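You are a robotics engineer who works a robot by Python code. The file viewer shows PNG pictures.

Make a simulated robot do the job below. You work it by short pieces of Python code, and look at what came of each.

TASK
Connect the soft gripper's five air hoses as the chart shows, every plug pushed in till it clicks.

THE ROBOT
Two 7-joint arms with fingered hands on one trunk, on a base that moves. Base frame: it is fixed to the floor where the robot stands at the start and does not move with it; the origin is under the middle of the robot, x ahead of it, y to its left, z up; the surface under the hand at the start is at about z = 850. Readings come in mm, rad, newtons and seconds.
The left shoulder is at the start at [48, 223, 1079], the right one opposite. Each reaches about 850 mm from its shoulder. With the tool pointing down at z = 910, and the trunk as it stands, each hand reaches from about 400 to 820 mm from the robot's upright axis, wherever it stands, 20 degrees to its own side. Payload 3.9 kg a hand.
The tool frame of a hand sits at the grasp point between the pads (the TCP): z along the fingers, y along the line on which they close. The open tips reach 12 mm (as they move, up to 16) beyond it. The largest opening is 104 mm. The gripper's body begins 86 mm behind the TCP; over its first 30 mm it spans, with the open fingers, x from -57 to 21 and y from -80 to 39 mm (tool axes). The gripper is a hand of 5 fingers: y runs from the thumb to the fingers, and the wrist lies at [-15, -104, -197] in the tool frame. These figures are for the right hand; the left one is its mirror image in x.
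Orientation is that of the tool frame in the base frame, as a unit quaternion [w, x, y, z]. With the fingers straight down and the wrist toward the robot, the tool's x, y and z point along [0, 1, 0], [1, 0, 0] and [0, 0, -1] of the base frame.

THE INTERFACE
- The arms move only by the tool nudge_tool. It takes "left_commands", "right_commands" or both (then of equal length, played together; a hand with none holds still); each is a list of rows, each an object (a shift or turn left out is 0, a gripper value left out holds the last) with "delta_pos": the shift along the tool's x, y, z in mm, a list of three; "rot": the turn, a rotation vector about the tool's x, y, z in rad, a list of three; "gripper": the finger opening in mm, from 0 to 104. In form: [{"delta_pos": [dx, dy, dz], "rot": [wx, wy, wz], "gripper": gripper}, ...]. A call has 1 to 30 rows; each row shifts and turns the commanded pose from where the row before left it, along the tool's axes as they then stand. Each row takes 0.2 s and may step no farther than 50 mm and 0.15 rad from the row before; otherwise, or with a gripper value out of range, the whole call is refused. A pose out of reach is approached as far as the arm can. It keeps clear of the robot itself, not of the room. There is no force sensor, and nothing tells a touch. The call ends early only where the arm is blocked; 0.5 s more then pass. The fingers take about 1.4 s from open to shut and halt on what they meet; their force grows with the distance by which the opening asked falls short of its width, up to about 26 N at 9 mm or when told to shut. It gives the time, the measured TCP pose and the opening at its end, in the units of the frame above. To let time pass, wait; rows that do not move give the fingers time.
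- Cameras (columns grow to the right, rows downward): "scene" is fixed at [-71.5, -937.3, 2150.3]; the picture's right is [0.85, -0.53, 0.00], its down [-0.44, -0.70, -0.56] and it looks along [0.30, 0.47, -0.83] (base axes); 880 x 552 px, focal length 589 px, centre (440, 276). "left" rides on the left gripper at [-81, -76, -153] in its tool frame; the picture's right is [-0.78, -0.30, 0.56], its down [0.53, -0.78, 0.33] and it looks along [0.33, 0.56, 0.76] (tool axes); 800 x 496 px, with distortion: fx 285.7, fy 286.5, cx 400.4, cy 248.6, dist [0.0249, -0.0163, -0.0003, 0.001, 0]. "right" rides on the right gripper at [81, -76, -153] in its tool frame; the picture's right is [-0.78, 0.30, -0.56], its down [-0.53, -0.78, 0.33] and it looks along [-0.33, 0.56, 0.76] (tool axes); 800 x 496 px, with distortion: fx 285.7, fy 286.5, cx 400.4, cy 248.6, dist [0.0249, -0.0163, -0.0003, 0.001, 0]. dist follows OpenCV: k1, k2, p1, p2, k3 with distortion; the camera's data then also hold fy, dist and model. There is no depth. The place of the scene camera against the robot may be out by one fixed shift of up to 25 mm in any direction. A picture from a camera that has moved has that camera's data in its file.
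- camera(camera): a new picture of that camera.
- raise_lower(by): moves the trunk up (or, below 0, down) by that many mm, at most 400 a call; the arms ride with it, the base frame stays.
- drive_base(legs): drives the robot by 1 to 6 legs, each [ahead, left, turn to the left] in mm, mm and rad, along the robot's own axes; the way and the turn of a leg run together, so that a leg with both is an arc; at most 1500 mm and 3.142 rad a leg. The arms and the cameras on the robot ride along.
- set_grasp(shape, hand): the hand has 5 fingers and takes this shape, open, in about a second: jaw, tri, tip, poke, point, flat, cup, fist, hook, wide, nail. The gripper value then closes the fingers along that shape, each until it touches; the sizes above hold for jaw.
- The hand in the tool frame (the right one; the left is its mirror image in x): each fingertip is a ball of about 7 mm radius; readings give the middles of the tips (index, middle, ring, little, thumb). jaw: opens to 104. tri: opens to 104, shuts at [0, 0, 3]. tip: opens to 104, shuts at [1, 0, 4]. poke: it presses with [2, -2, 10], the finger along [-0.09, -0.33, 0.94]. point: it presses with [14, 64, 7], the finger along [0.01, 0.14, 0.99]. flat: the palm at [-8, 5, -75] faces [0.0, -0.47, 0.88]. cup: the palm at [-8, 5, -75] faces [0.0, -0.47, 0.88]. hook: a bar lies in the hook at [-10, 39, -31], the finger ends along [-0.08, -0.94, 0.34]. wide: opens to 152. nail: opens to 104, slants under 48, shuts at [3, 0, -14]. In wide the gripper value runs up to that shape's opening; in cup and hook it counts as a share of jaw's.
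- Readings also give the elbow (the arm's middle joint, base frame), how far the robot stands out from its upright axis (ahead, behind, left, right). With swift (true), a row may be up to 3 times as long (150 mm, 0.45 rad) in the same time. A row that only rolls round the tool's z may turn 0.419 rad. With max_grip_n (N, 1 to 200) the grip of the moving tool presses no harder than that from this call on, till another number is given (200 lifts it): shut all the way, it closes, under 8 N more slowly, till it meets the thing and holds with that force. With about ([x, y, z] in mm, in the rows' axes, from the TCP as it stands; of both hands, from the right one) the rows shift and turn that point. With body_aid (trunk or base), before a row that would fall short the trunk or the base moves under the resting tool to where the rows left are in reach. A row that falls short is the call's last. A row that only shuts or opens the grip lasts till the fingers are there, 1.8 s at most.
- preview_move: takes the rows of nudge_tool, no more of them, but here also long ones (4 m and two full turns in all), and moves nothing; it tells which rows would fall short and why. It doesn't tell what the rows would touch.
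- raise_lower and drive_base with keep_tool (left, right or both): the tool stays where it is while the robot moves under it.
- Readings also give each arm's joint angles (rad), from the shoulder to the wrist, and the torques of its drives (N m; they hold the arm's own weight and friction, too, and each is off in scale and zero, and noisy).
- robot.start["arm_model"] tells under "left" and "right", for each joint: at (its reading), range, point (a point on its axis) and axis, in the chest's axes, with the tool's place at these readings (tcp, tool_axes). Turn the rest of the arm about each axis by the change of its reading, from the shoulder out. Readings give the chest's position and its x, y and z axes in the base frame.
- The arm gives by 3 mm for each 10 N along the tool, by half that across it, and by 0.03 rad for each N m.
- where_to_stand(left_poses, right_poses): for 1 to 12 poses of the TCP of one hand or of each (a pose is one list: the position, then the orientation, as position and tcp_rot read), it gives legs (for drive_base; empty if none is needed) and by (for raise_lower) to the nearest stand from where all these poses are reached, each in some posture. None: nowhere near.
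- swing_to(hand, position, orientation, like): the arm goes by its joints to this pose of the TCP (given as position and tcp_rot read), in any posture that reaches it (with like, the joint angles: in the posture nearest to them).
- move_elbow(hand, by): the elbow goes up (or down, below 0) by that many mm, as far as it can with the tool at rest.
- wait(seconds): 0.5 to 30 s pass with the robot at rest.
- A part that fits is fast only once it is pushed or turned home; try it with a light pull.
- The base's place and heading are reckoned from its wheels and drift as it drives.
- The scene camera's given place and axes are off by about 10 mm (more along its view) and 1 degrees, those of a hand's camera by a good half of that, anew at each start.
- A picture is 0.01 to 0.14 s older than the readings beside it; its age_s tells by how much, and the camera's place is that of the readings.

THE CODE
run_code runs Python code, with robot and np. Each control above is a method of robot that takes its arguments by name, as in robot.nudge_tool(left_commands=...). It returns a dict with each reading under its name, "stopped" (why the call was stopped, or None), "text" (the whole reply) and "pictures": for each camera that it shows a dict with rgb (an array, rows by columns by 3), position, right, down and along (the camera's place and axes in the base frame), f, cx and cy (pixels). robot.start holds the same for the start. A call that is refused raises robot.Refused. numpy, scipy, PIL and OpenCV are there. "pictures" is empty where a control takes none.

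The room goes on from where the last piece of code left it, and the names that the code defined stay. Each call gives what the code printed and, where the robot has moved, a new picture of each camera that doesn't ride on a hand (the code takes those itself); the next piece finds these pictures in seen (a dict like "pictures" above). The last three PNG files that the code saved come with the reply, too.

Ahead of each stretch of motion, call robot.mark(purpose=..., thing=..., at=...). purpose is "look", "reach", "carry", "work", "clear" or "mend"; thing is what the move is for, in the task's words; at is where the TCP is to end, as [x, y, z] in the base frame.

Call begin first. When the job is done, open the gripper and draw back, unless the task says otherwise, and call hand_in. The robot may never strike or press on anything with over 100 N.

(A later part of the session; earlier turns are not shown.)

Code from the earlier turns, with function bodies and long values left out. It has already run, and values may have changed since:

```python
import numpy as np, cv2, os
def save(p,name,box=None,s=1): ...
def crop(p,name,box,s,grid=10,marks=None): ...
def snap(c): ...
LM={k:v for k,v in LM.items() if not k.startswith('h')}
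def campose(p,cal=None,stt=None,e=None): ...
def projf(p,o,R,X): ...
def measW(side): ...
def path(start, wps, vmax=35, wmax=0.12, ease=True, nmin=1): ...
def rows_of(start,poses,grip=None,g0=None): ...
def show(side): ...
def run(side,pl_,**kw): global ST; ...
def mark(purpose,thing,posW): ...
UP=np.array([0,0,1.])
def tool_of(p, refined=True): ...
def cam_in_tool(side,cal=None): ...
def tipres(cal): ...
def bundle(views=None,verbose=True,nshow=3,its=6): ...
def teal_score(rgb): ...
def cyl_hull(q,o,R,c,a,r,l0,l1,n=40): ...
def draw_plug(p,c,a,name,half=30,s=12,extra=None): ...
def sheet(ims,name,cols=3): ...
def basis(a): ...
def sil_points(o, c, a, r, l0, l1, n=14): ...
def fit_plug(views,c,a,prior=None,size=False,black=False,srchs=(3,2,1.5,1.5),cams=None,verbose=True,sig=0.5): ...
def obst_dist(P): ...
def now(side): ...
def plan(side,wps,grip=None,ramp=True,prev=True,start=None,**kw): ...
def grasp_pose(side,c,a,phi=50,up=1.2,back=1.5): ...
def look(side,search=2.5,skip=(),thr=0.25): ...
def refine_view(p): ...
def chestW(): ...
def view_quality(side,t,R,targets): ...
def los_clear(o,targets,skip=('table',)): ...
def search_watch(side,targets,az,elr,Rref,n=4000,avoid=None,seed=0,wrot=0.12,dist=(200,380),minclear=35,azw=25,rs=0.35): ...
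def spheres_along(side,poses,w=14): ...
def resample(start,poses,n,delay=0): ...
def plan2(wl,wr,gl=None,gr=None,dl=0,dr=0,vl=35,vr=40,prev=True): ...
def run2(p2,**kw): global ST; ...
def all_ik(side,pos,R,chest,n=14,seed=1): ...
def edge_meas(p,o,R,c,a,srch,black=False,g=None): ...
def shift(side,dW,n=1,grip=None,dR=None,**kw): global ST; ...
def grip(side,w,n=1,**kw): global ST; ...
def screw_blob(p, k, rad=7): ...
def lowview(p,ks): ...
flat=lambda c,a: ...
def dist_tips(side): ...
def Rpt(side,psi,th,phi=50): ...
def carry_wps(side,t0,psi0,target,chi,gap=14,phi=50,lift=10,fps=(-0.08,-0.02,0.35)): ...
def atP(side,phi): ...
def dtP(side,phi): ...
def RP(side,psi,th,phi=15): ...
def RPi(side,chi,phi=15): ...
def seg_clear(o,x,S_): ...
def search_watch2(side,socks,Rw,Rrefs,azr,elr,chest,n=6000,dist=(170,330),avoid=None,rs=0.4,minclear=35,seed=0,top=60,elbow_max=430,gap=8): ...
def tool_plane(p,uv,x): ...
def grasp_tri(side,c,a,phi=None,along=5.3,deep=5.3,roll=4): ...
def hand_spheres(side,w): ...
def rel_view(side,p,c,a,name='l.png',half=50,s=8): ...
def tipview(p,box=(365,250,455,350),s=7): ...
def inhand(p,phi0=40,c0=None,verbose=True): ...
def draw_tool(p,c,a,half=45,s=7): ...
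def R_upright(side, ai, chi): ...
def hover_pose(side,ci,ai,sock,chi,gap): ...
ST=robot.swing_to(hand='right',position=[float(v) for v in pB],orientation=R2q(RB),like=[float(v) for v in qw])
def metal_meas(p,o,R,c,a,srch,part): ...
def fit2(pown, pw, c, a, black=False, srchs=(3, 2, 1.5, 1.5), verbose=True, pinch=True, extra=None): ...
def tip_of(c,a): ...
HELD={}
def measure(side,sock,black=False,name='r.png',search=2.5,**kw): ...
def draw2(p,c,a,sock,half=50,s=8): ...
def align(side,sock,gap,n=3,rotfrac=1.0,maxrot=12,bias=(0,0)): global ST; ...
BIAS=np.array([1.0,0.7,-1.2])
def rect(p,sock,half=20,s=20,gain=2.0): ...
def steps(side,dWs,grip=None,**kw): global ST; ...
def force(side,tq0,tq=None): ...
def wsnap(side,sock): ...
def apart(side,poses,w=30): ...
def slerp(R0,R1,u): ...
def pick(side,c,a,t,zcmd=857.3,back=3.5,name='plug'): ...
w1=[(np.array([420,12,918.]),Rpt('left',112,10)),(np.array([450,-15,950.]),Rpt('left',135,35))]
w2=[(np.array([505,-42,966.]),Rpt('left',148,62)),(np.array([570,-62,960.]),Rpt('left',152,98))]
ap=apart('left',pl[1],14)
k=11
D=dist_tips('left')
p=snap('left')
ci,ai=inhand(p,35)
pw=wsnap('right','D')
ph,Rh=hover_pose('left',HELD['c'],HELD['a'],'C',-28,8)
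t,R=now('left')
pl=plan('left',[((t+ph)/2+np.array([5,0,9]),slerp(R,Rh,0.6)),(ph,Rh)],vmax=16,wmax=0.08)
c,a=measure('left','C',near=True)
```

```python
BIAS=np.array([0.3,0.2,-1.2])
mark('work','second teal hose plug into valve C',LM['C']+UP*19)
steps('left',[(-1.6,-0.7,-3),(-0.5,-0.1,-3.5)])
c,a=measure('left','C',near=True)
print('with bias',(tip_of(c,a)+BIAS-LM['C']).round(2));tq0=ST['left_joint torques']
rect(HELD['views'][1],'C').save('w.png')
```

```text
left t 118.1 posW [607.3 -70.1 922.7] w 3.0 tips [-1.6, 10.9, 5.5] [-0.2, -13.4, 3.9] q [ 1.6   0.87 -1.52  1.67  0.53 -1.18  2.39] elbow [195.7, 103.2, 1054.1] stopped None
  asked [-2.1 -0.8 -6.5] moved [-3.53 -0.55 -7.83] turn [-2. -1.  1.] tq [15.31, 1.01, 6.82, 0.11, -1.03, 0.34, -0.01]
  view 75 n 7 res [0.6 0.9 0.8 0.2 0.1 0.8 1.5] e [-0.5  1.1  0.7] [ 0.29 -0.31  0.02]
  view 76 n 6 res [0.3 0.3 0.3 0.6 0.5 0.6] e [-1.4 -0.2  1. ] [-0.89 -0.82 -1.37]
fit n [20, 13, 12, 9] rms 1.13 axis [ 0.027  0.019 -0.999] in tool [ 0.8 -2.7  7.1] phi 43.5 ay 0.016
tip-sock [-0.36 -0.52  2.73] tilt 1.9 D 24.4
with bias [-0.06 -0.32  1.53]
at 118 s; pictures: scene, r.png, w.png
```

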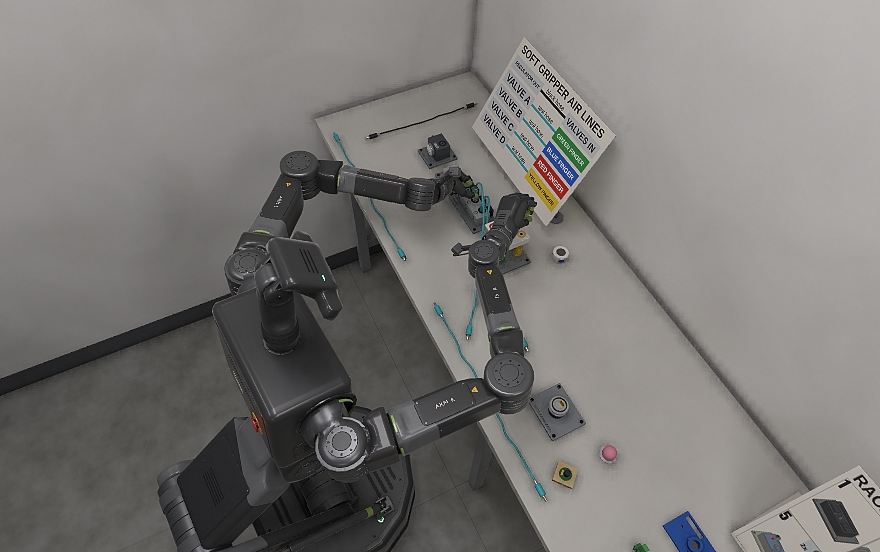

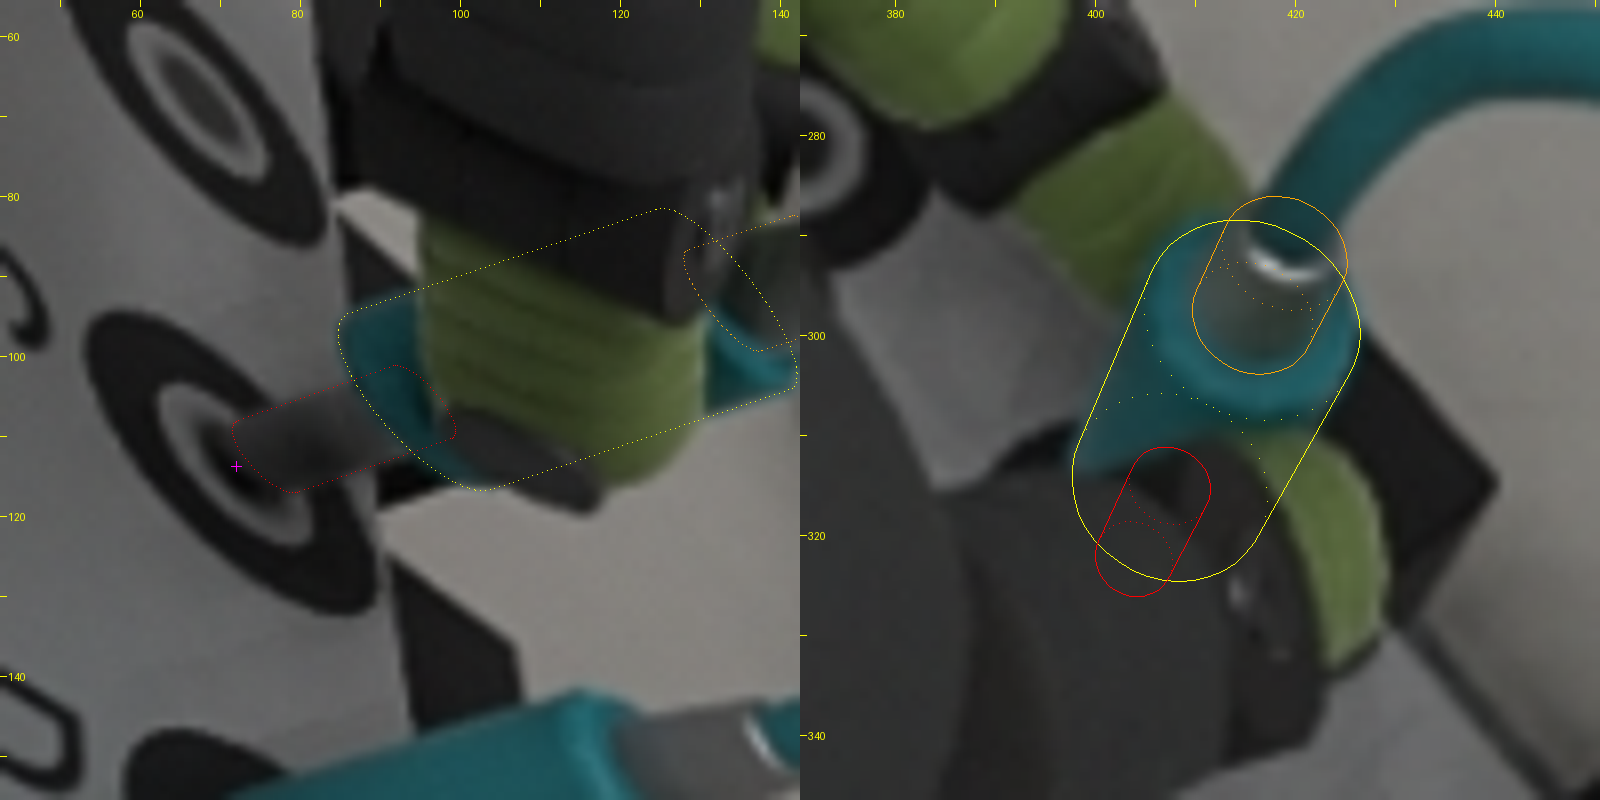

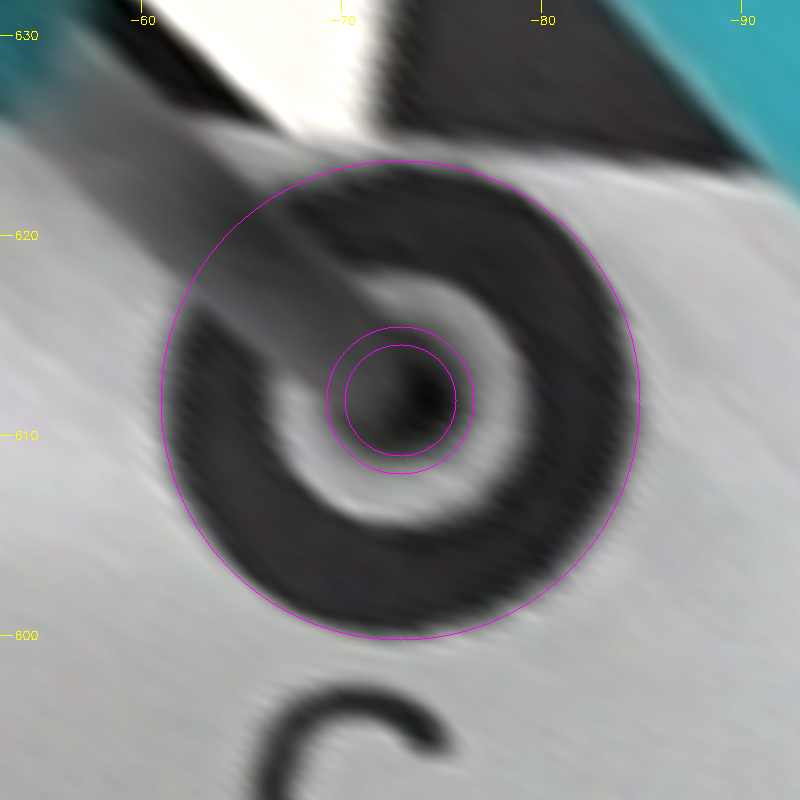

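```python
steps('left',[(0.3,0.1,-2),(0,0,-2.5),(0,0,-3)])
c,a=measure('left','C',near=True)
print('with bias',(tip_of(c,a)+BIAS-LM['C']).round(2),force('left',tq0))
rect(HELD['views'][1],'C').save('w.png')
```

```text
left t 119.2 posW [608.3 -69.1 917.3] w 2.5 tips [-0.9, 9.8, 5.3] [-1.2, -13.8, 4.4] q [ 1.58  0.87 -1.52  1.67  0.52 -1.16  2.4 ] elbow [195.4, 100.0, 1050.6] stopped None
  asked [ 0.3  0.1 -7.5] moved [-0.26  2.57 -6.65] turn [-1. -4. -1.] tq [13.06, 0.25, 5.44, -0.46, -0.58, 0.23, -0.12]
  view 77 n 6 res [0.4 0.3 0.8 0.3 0.1 0.2] e [-0.3  0.7  0.2] [ 1.6   0.14 -1.04]
  view 78 n 6 res [0.5 0.6 0.2 0.7 0.4 0.5] e [-1.4 -0.2  1. ] [-0.81 -0.82 -1.36]
fit n [16, 15, 4, 7] rms 0.94 axis [ 0.086  0.087 -0.992] in tool [-0.1 -2.3  7.1] phi 44.4 ay 0.103
tip-sock [ 1.65  2.28 -2.33] tilt 7.1 D 23.6
with bias [ 1.95  2.48 -3.53] (array([-3.8,  0.6,  4.4]), 3.4)
at 119 s; pictures: scene, r.png, w.png
```

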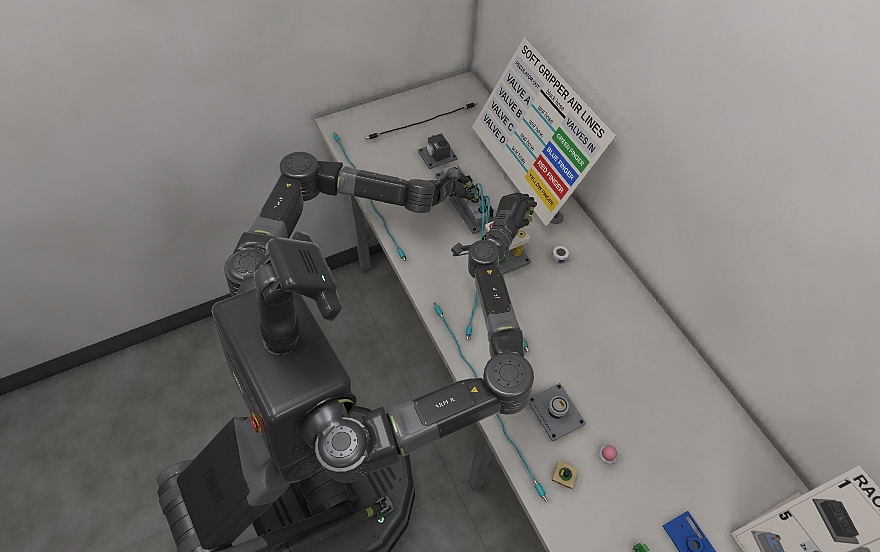

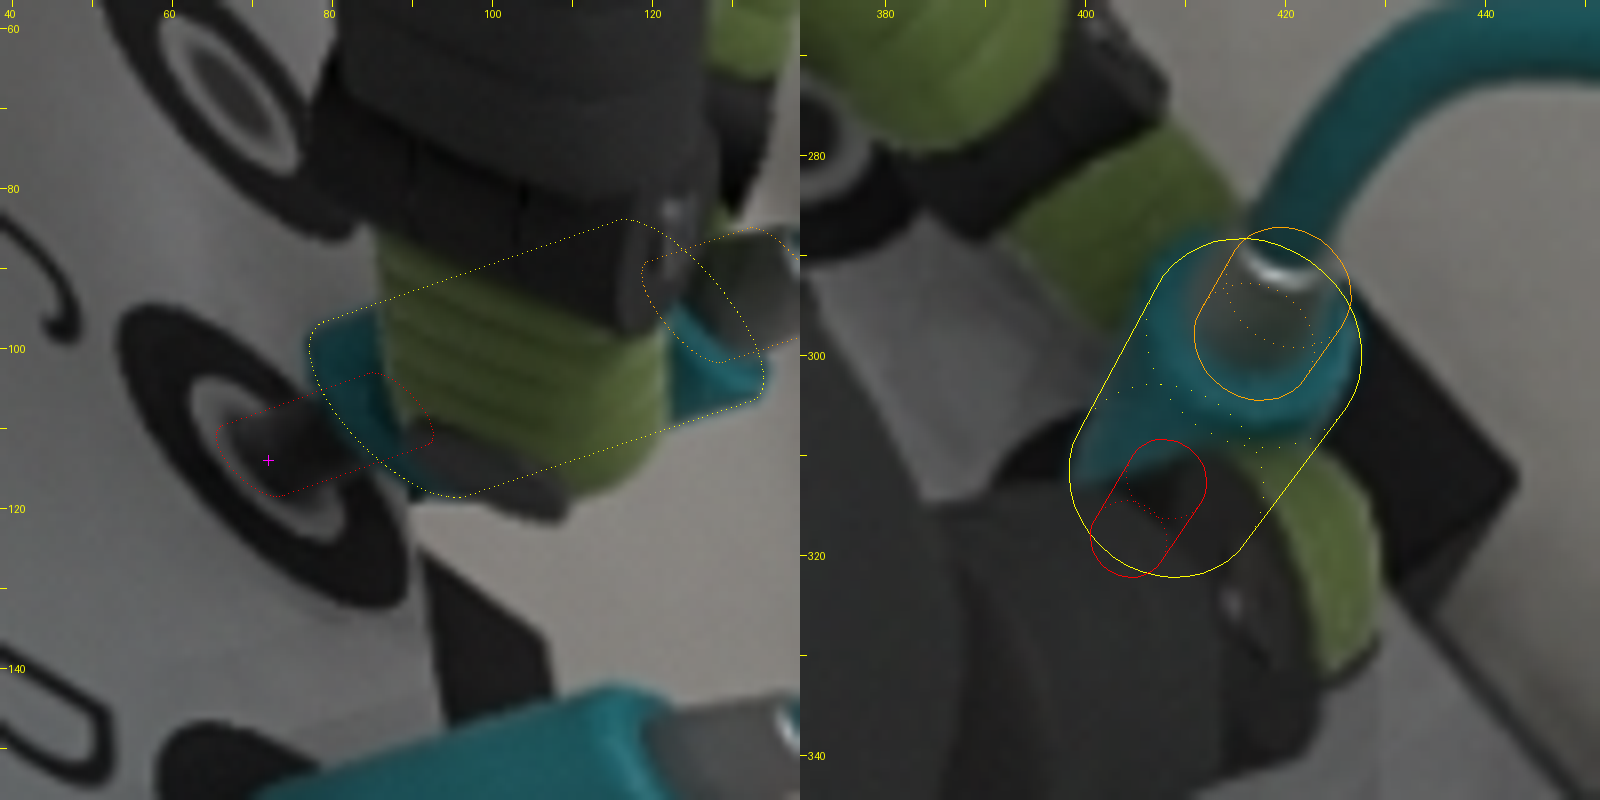

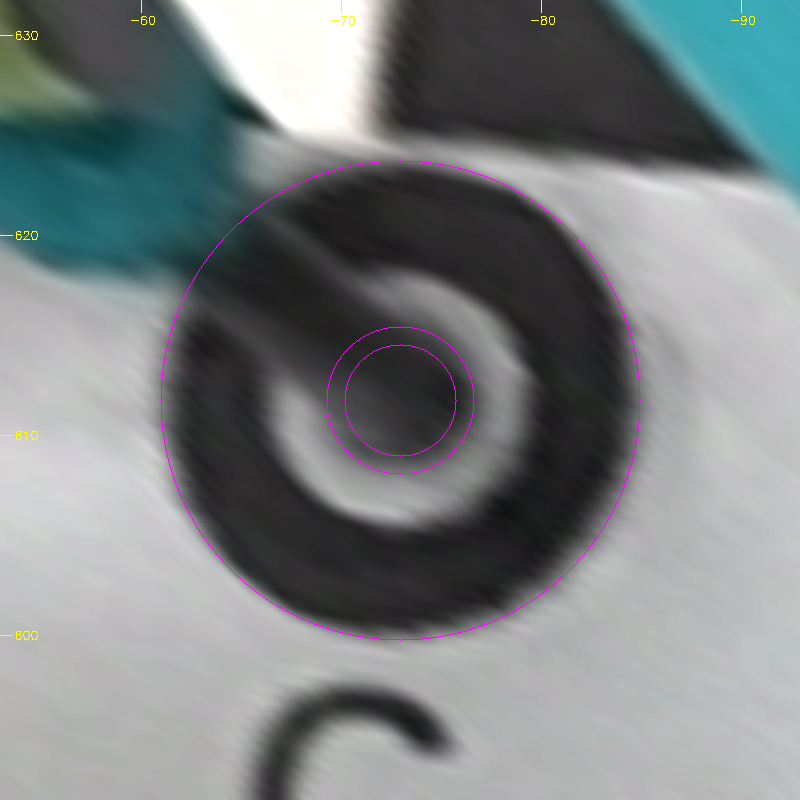

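```python
steps('left',[(0.2,0.1,-1),(0.2,0.1,-2.5),(0,0,-3),(0,0,-3)],max_grip_n=16);print(force('left',tq0),dist_tips('left'))
assert dist_tips('left')>18
steps('left',[(0,0,-1),(0,0,-2.5),(0,0,-3),(0,0,-2.5)],max_grip_n=22);print(force('left',tq0),dist_tips('left'))
p1=wsnap('right','C');po=snap('left')
def pcrop(p,X,half=50,s=8):
    m=projf(p,*campose(p),X)[0][0];return crop(p,None,(int(m[0]-half),int(m[1]-half),int(m[0]+half),int(m[1]+half)),s)
sheet([rect(p1,'C'),pcrop(p1,LM['C']+UP*12)],'w.png')
```

```text
left t 120.4 posW [608.2 -69.6 911.4] w 3.7 tips [-0.9, 9.8, 5.3] [-1.2, -13.4, 2.7] q [ 1.57  0.87 -1.52  1.66  0.5  -1.15  2.41] elbow [194.4, 103.1, 1049.1] stopped None
  asked [ 0.4  0.2 -9.5] moved [-0.04 -0.53 -3.48] turn [ 0. -3.  0.] tq [9.15, 0.33, 2.56, -0.56, 0.39, -0.02, -0.37]
(array([-3.2,  0.6, 10.5]), 9.6) 23.3
left t 121.4 posW [608.6 -69.1 907.3] w 2.8 tips [-1.9, 9.7, 4.6] [-1.6, -11.5, 3.0] q [ 1.55  0.87 -1.52  1.66  0.48 -1.14  2.42] elbow [193.9, 100.4, 1045.6] stopped None
  asked [ 0.  0. -9.] moved [-0.11 -0.66 -6.47] turn [-0. -3. -1.] tq [7.17, 1.39, 1.33, -0.2, 0.81, -0.35, -0.46]
(array([ 1.5, -0.4, 12.1]), 12.5) 21.3
  view 79 n 4 res [0.1 0.2 0.2 0.1] e [ 0.1 -1.2  0.4] [-1.41 -0.25 -0.43]
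at 121 s; pictures: scene, w.png
```

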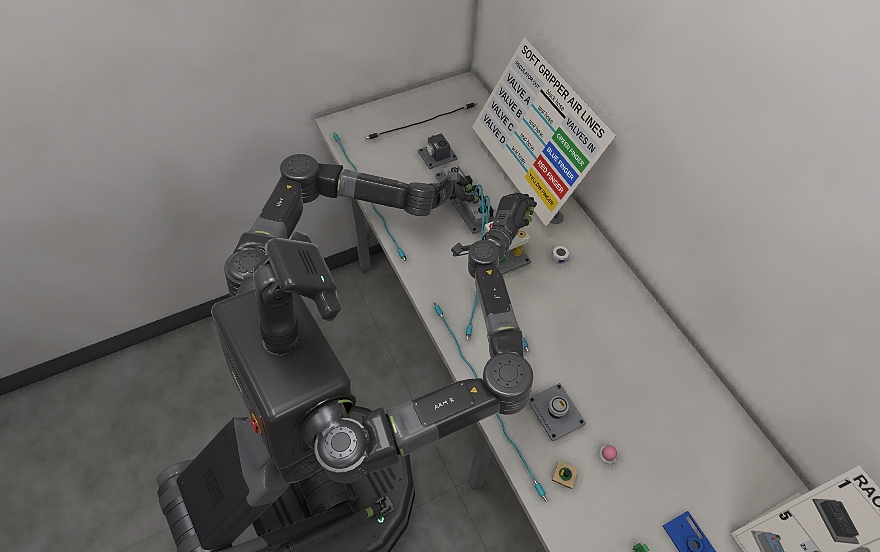

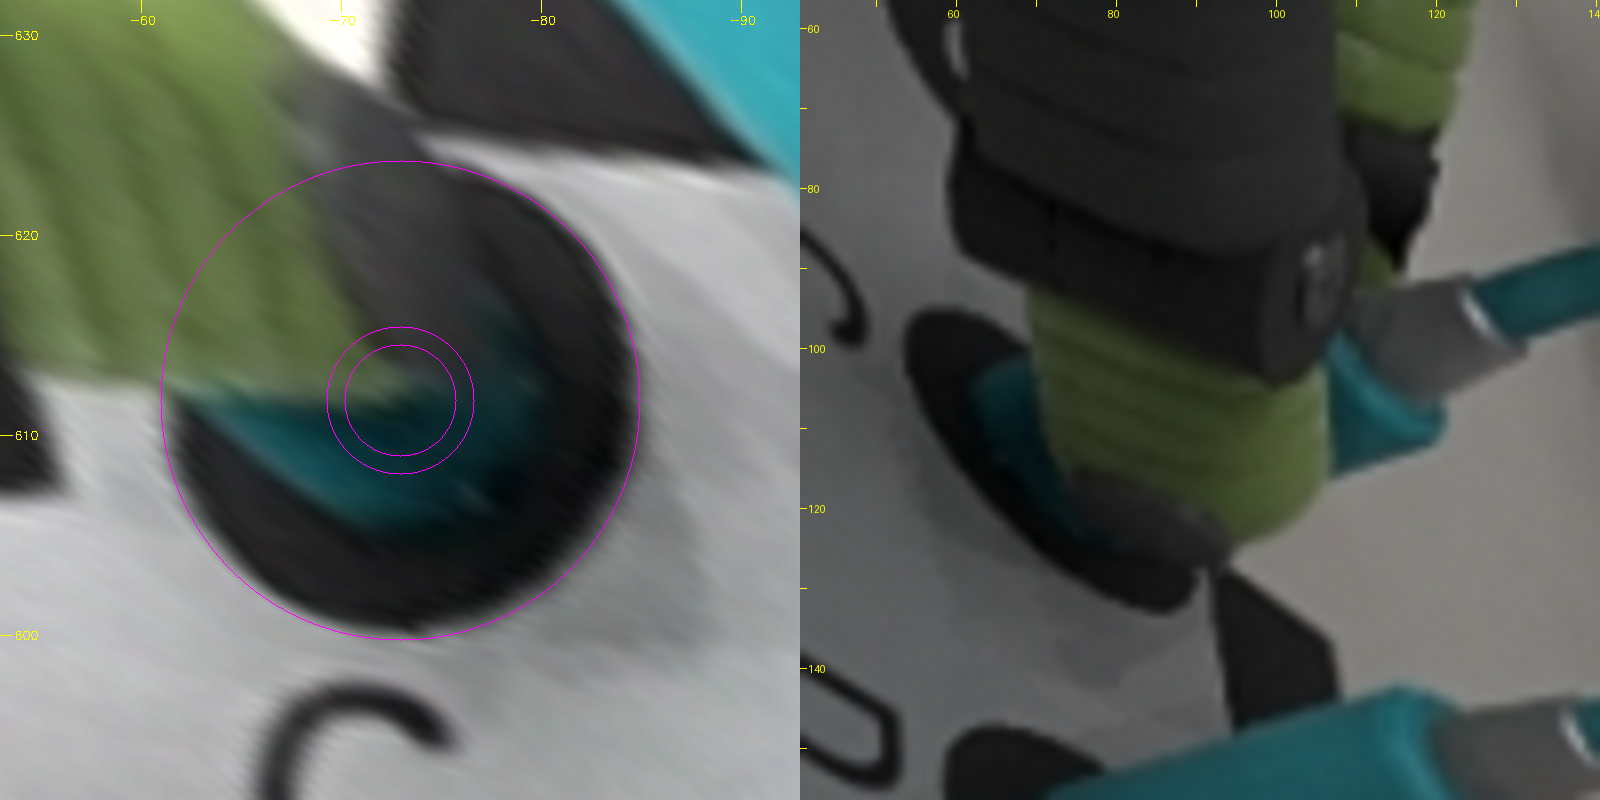

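```python
steps('left',[(0,0,4),(0,0,4),(0,0,4),(0,0,2)]);print(force('left',tq0),dist_tips('left'))
p2=wsnap('right','C')
sheet([rect(p2,'C'),pcrop(p2,LM['C']+UP*12)],'w.png')
```

```text
left t 122.7 posW [608.3 -70.1 911.2] w 1.6 tips [-1.5, 9.9, 5.1] [4.7, -10.0, 2.7] q [ 1.57  0.87 -1.53  1.66  0.5  -1.16  2.41] elbow [195.0, 100.8, 1049.9] stopped None
  asked [ 0  0 14] moved [ 0.69 -1.98  7.03] turn [1. 8. 2.] tq [16.14, 1.51, 7.09, -0.42, -1.03, 0.09, -0.11]
(array([-0.5, -0.9, -0.9]), -1.0) 21.0
  view 81 n 4 res [0.5 0.3 0.5 0.4] e [-0.3 -1.1 -0.7] [-0.77 -1.8  -0.46]
at 123 s; pictures: scene, w.png
```

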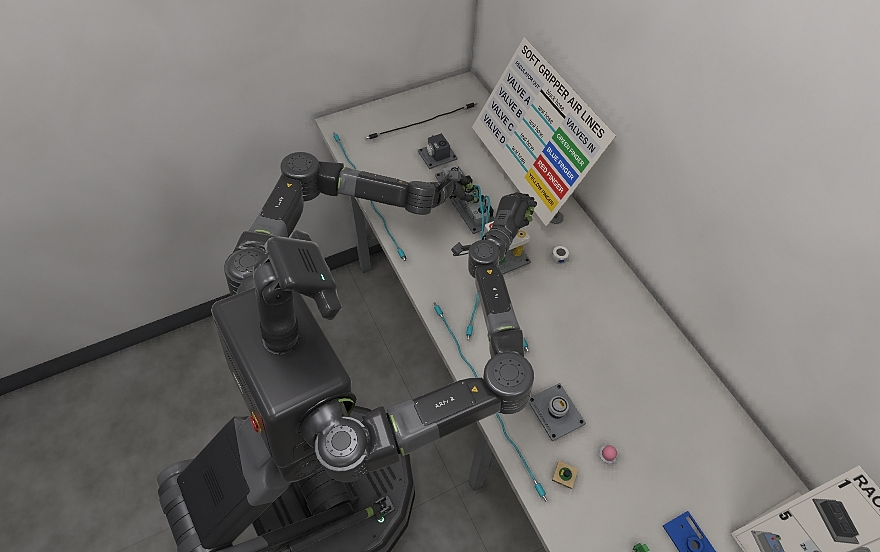

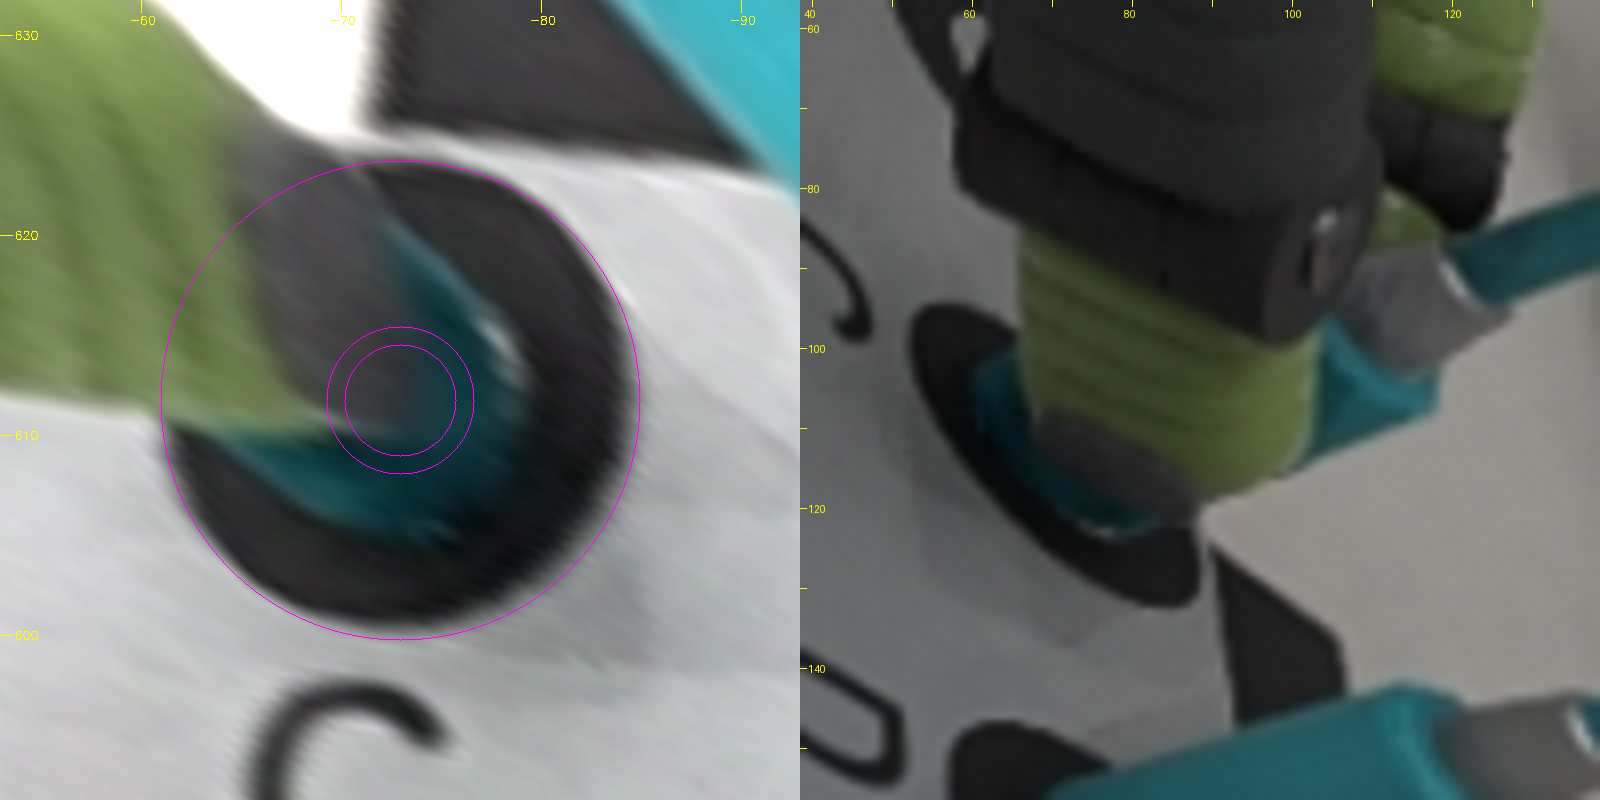

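```python
steps('left',[(0,0,2),(0,0,2.5)],max_grip_n=14);print(force('left',tq0),dist_tips('left'))
p2=wsnap('right','C')
sheet([rect(p2,'C'),pcrop(p2,LM['C']+UP*12)],'w.png')
```

```text
left t 123.7 posW [609.2 -69.2 911. ] w 2.5 tips [-0.7, 9.3, 5.4] [3.4, -12.5, 3.8] q [ 1.57  0.87 -1.52  1.66  0.51 -1.16  2.4 ] elbow [193.0, 100.5, 1053.3] stopped None
  asked [0.  0.  4.5] moved [-0.17  1.28 -2.1 ] turn [0. 6. 0.] tq [19.21, 1.59, 9.41, -0.38, -1.92, 0.36, 0.09]
(array([-0.9, -1. , -5.7]), -5.9) 22.2
  view 82 n 4 res [0.5 0.6 0.3 0.3] e [-0.3 -1.1 -0.8] [-0.79 -1.67 -0.33]
at 124 s; pictures: scene, w.png
```

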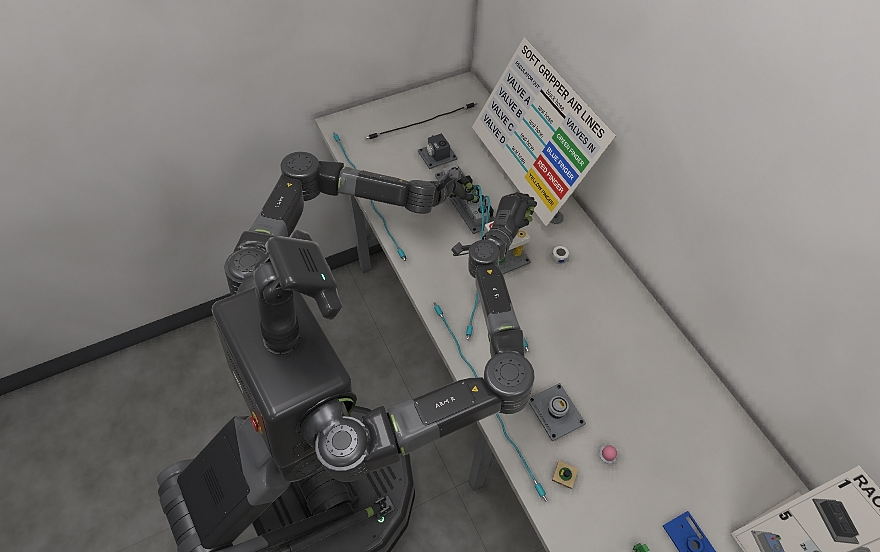

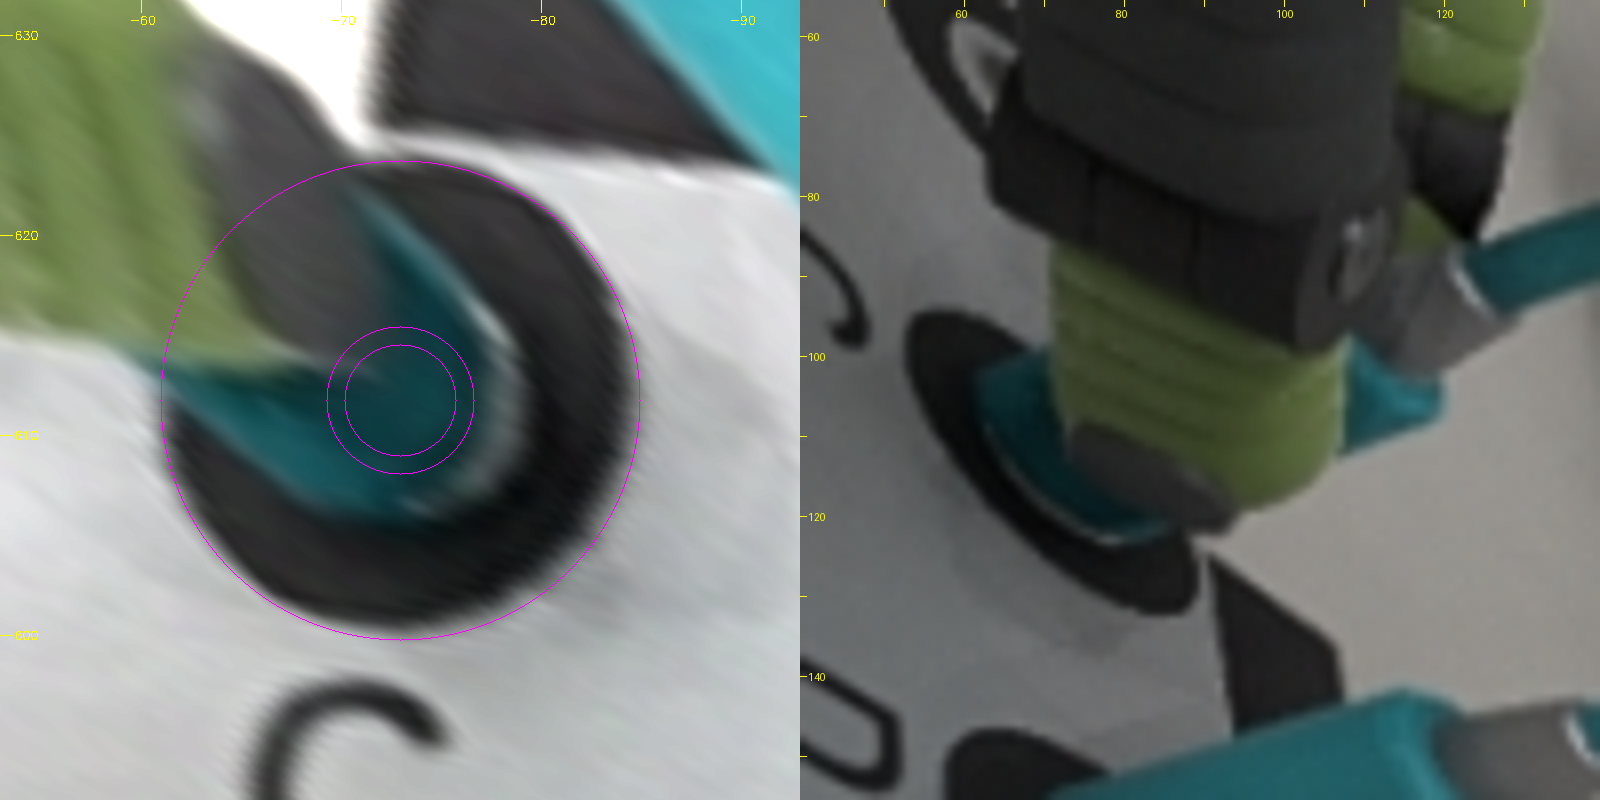

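```python
steps('left',[(0,0,-3),(0,0,-4),(0,0,-4),(0,0,-4),(0,0,-3)],max_grip_n=22);print(force('left',tq0),dist_tips('left'))
p1=wsnap('right','C')
steps('left',[(0,0,-2.5),(0,0,-2.5)]);print(force('left',tq0),dist_tips('left'))
p2=wsnap('right','C')
sheet([rect(p1,'C'),pcrop(p1,LM['C']+UP*12),rect(p2,'C'),pcrop(p2,LM['C']+UP*12)],'w.png',2)
```

```text
left t 125.2 posW [608.  -67.6 906. ] w 2.5 tips [-1.0, 10.1, 5.6] [-2.9, -10.9, 2.9] q [ 1.55  0.87 -1.52  1.66  0.47 -1.14  2.42] elbow [193.5, 102.2, 1047.4] stopped None
  asked [  0   0 -18] moved [ 0.7   1.45 -3.85] turn [ -1. -20.  -2.] tq [8.63, 0.1, 2.2, -0.5, 0.57, -0.08, -0.37]
(array([-3.2,  0.9, 11.3]), 10.4) 21.3
  view 83 n 2 res [0.1 0.1] e [1.1 0.  0.3] [-0.09 -1.73  0.52]
left t 126.1 posW [608.6 -67.8 905. ] w 2.7 tips [-1.0, 10.1, 5.6] [-4.1, -11.0, 2.8] q [ 1.54  0.87 -1.52  1.66  0.46 -1.13  2.43] elbow [194.7, 101.4, 1045.8] stopped None
  asked [ 0.  0. -5.] moved [-0.87  0.58 -1.31] turn [ 0. -5.  1.] tq [6.4, 1.05, 0.37, -0.56, 1.18, -0.29, -0.5]
(array([-0.4, -0.2, 14.1]), 14.0) 21.5
  view 84 n 4 res [0.3 0.3 0.3 0.4] e [ 0.   0.6 -0.3] [-0.12 -1.93  0.45]
at 126 s; pictures: scene, w.png
```

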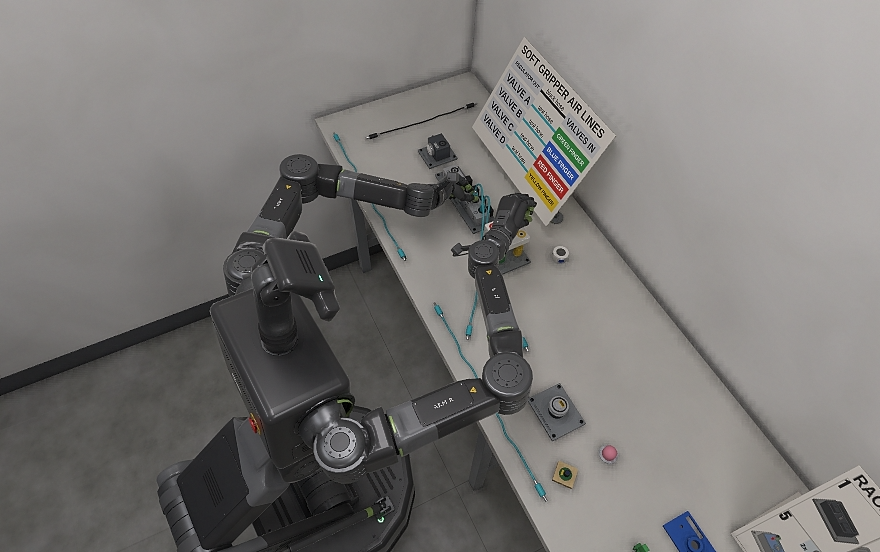

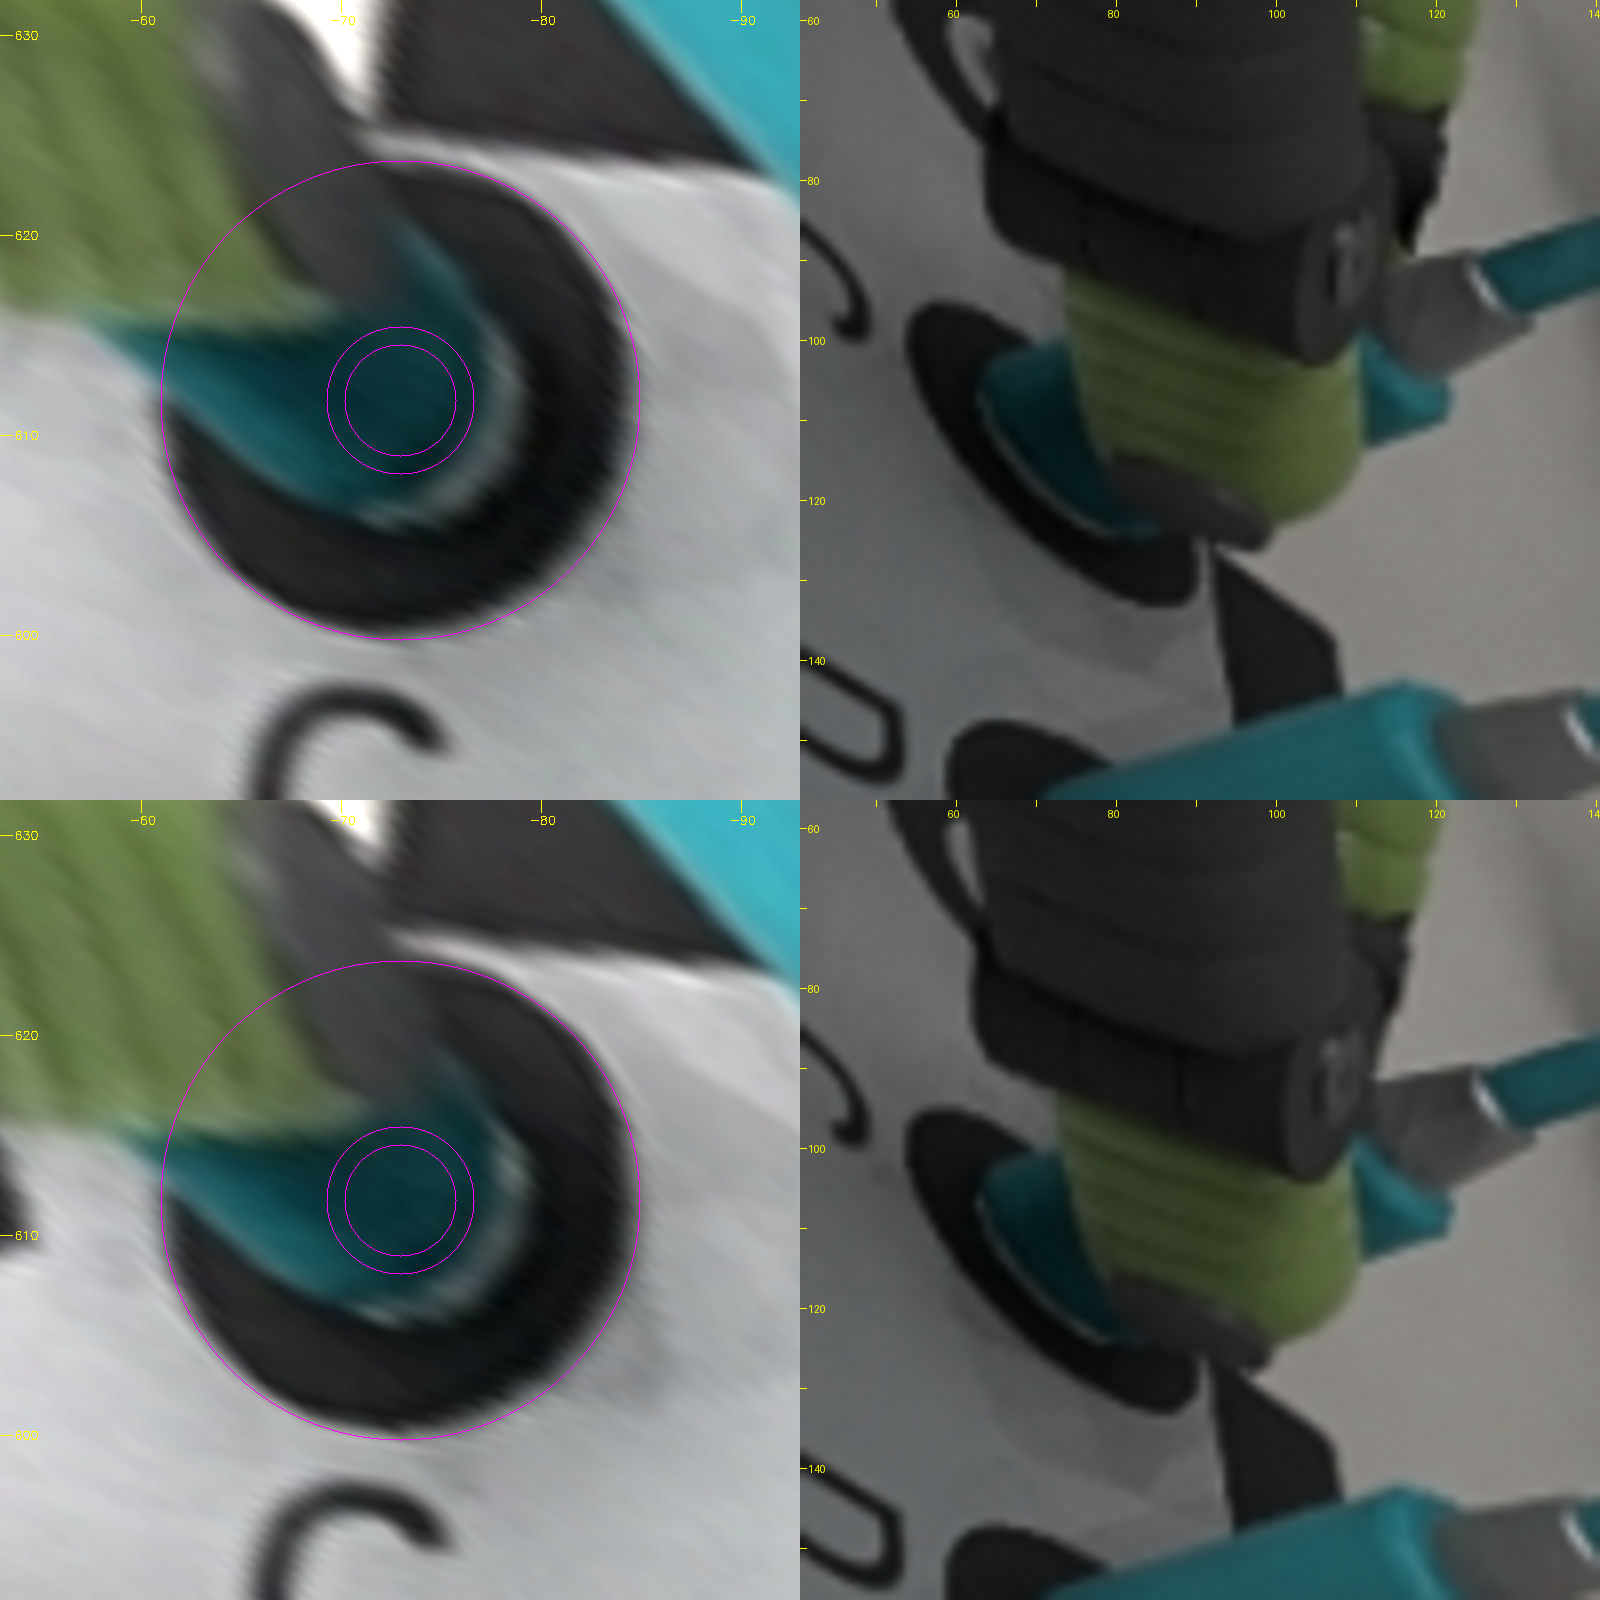

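```python
steps('left',[(0,0,5),(0,0,5),(0,0,4.5),(0,0,0),(0,0,0)],grip=[0,0,0,26,26]);print(force('left',tq0),dist_tips('left'))
p2=wsnap('right','C');po=snap('left')
sheet([rect(p2,'C'),pcrop(p2,LM['C']+UP*12),rect(p2,'D'),pcrop(po,LM['C']+UP*12)],'w.png',2)
```

```text
left t 128.4 posW [608.2 -68.9 906.7] w 28.6 tips [-1.3, 21.7, 4.1] [-0.4, -21.6, 3.0] q [ 1.55  0.87 -1.51  1.66  0.49 -1.15  2.4 ] elbow [195.5, 99.0, 1046.6] stopped None
  asked [ 0.   0.  14.5] moved [-1.11 -0.67  1.64] turn [ 0. 23. -0.] tq [15.34, 0.46, 6.76, 0.02, -0.94, 0.36, -0.05]
(array([-1.6,  0.6,  0.5]), 0.0) 43.3
  view 85 n 3 res [0.3 0.3 0.1] e [ 0.4 -0.5 -0.3] [-0.21 -1.19 -0.94]
at 128 s; pictures: scene, w.png
```

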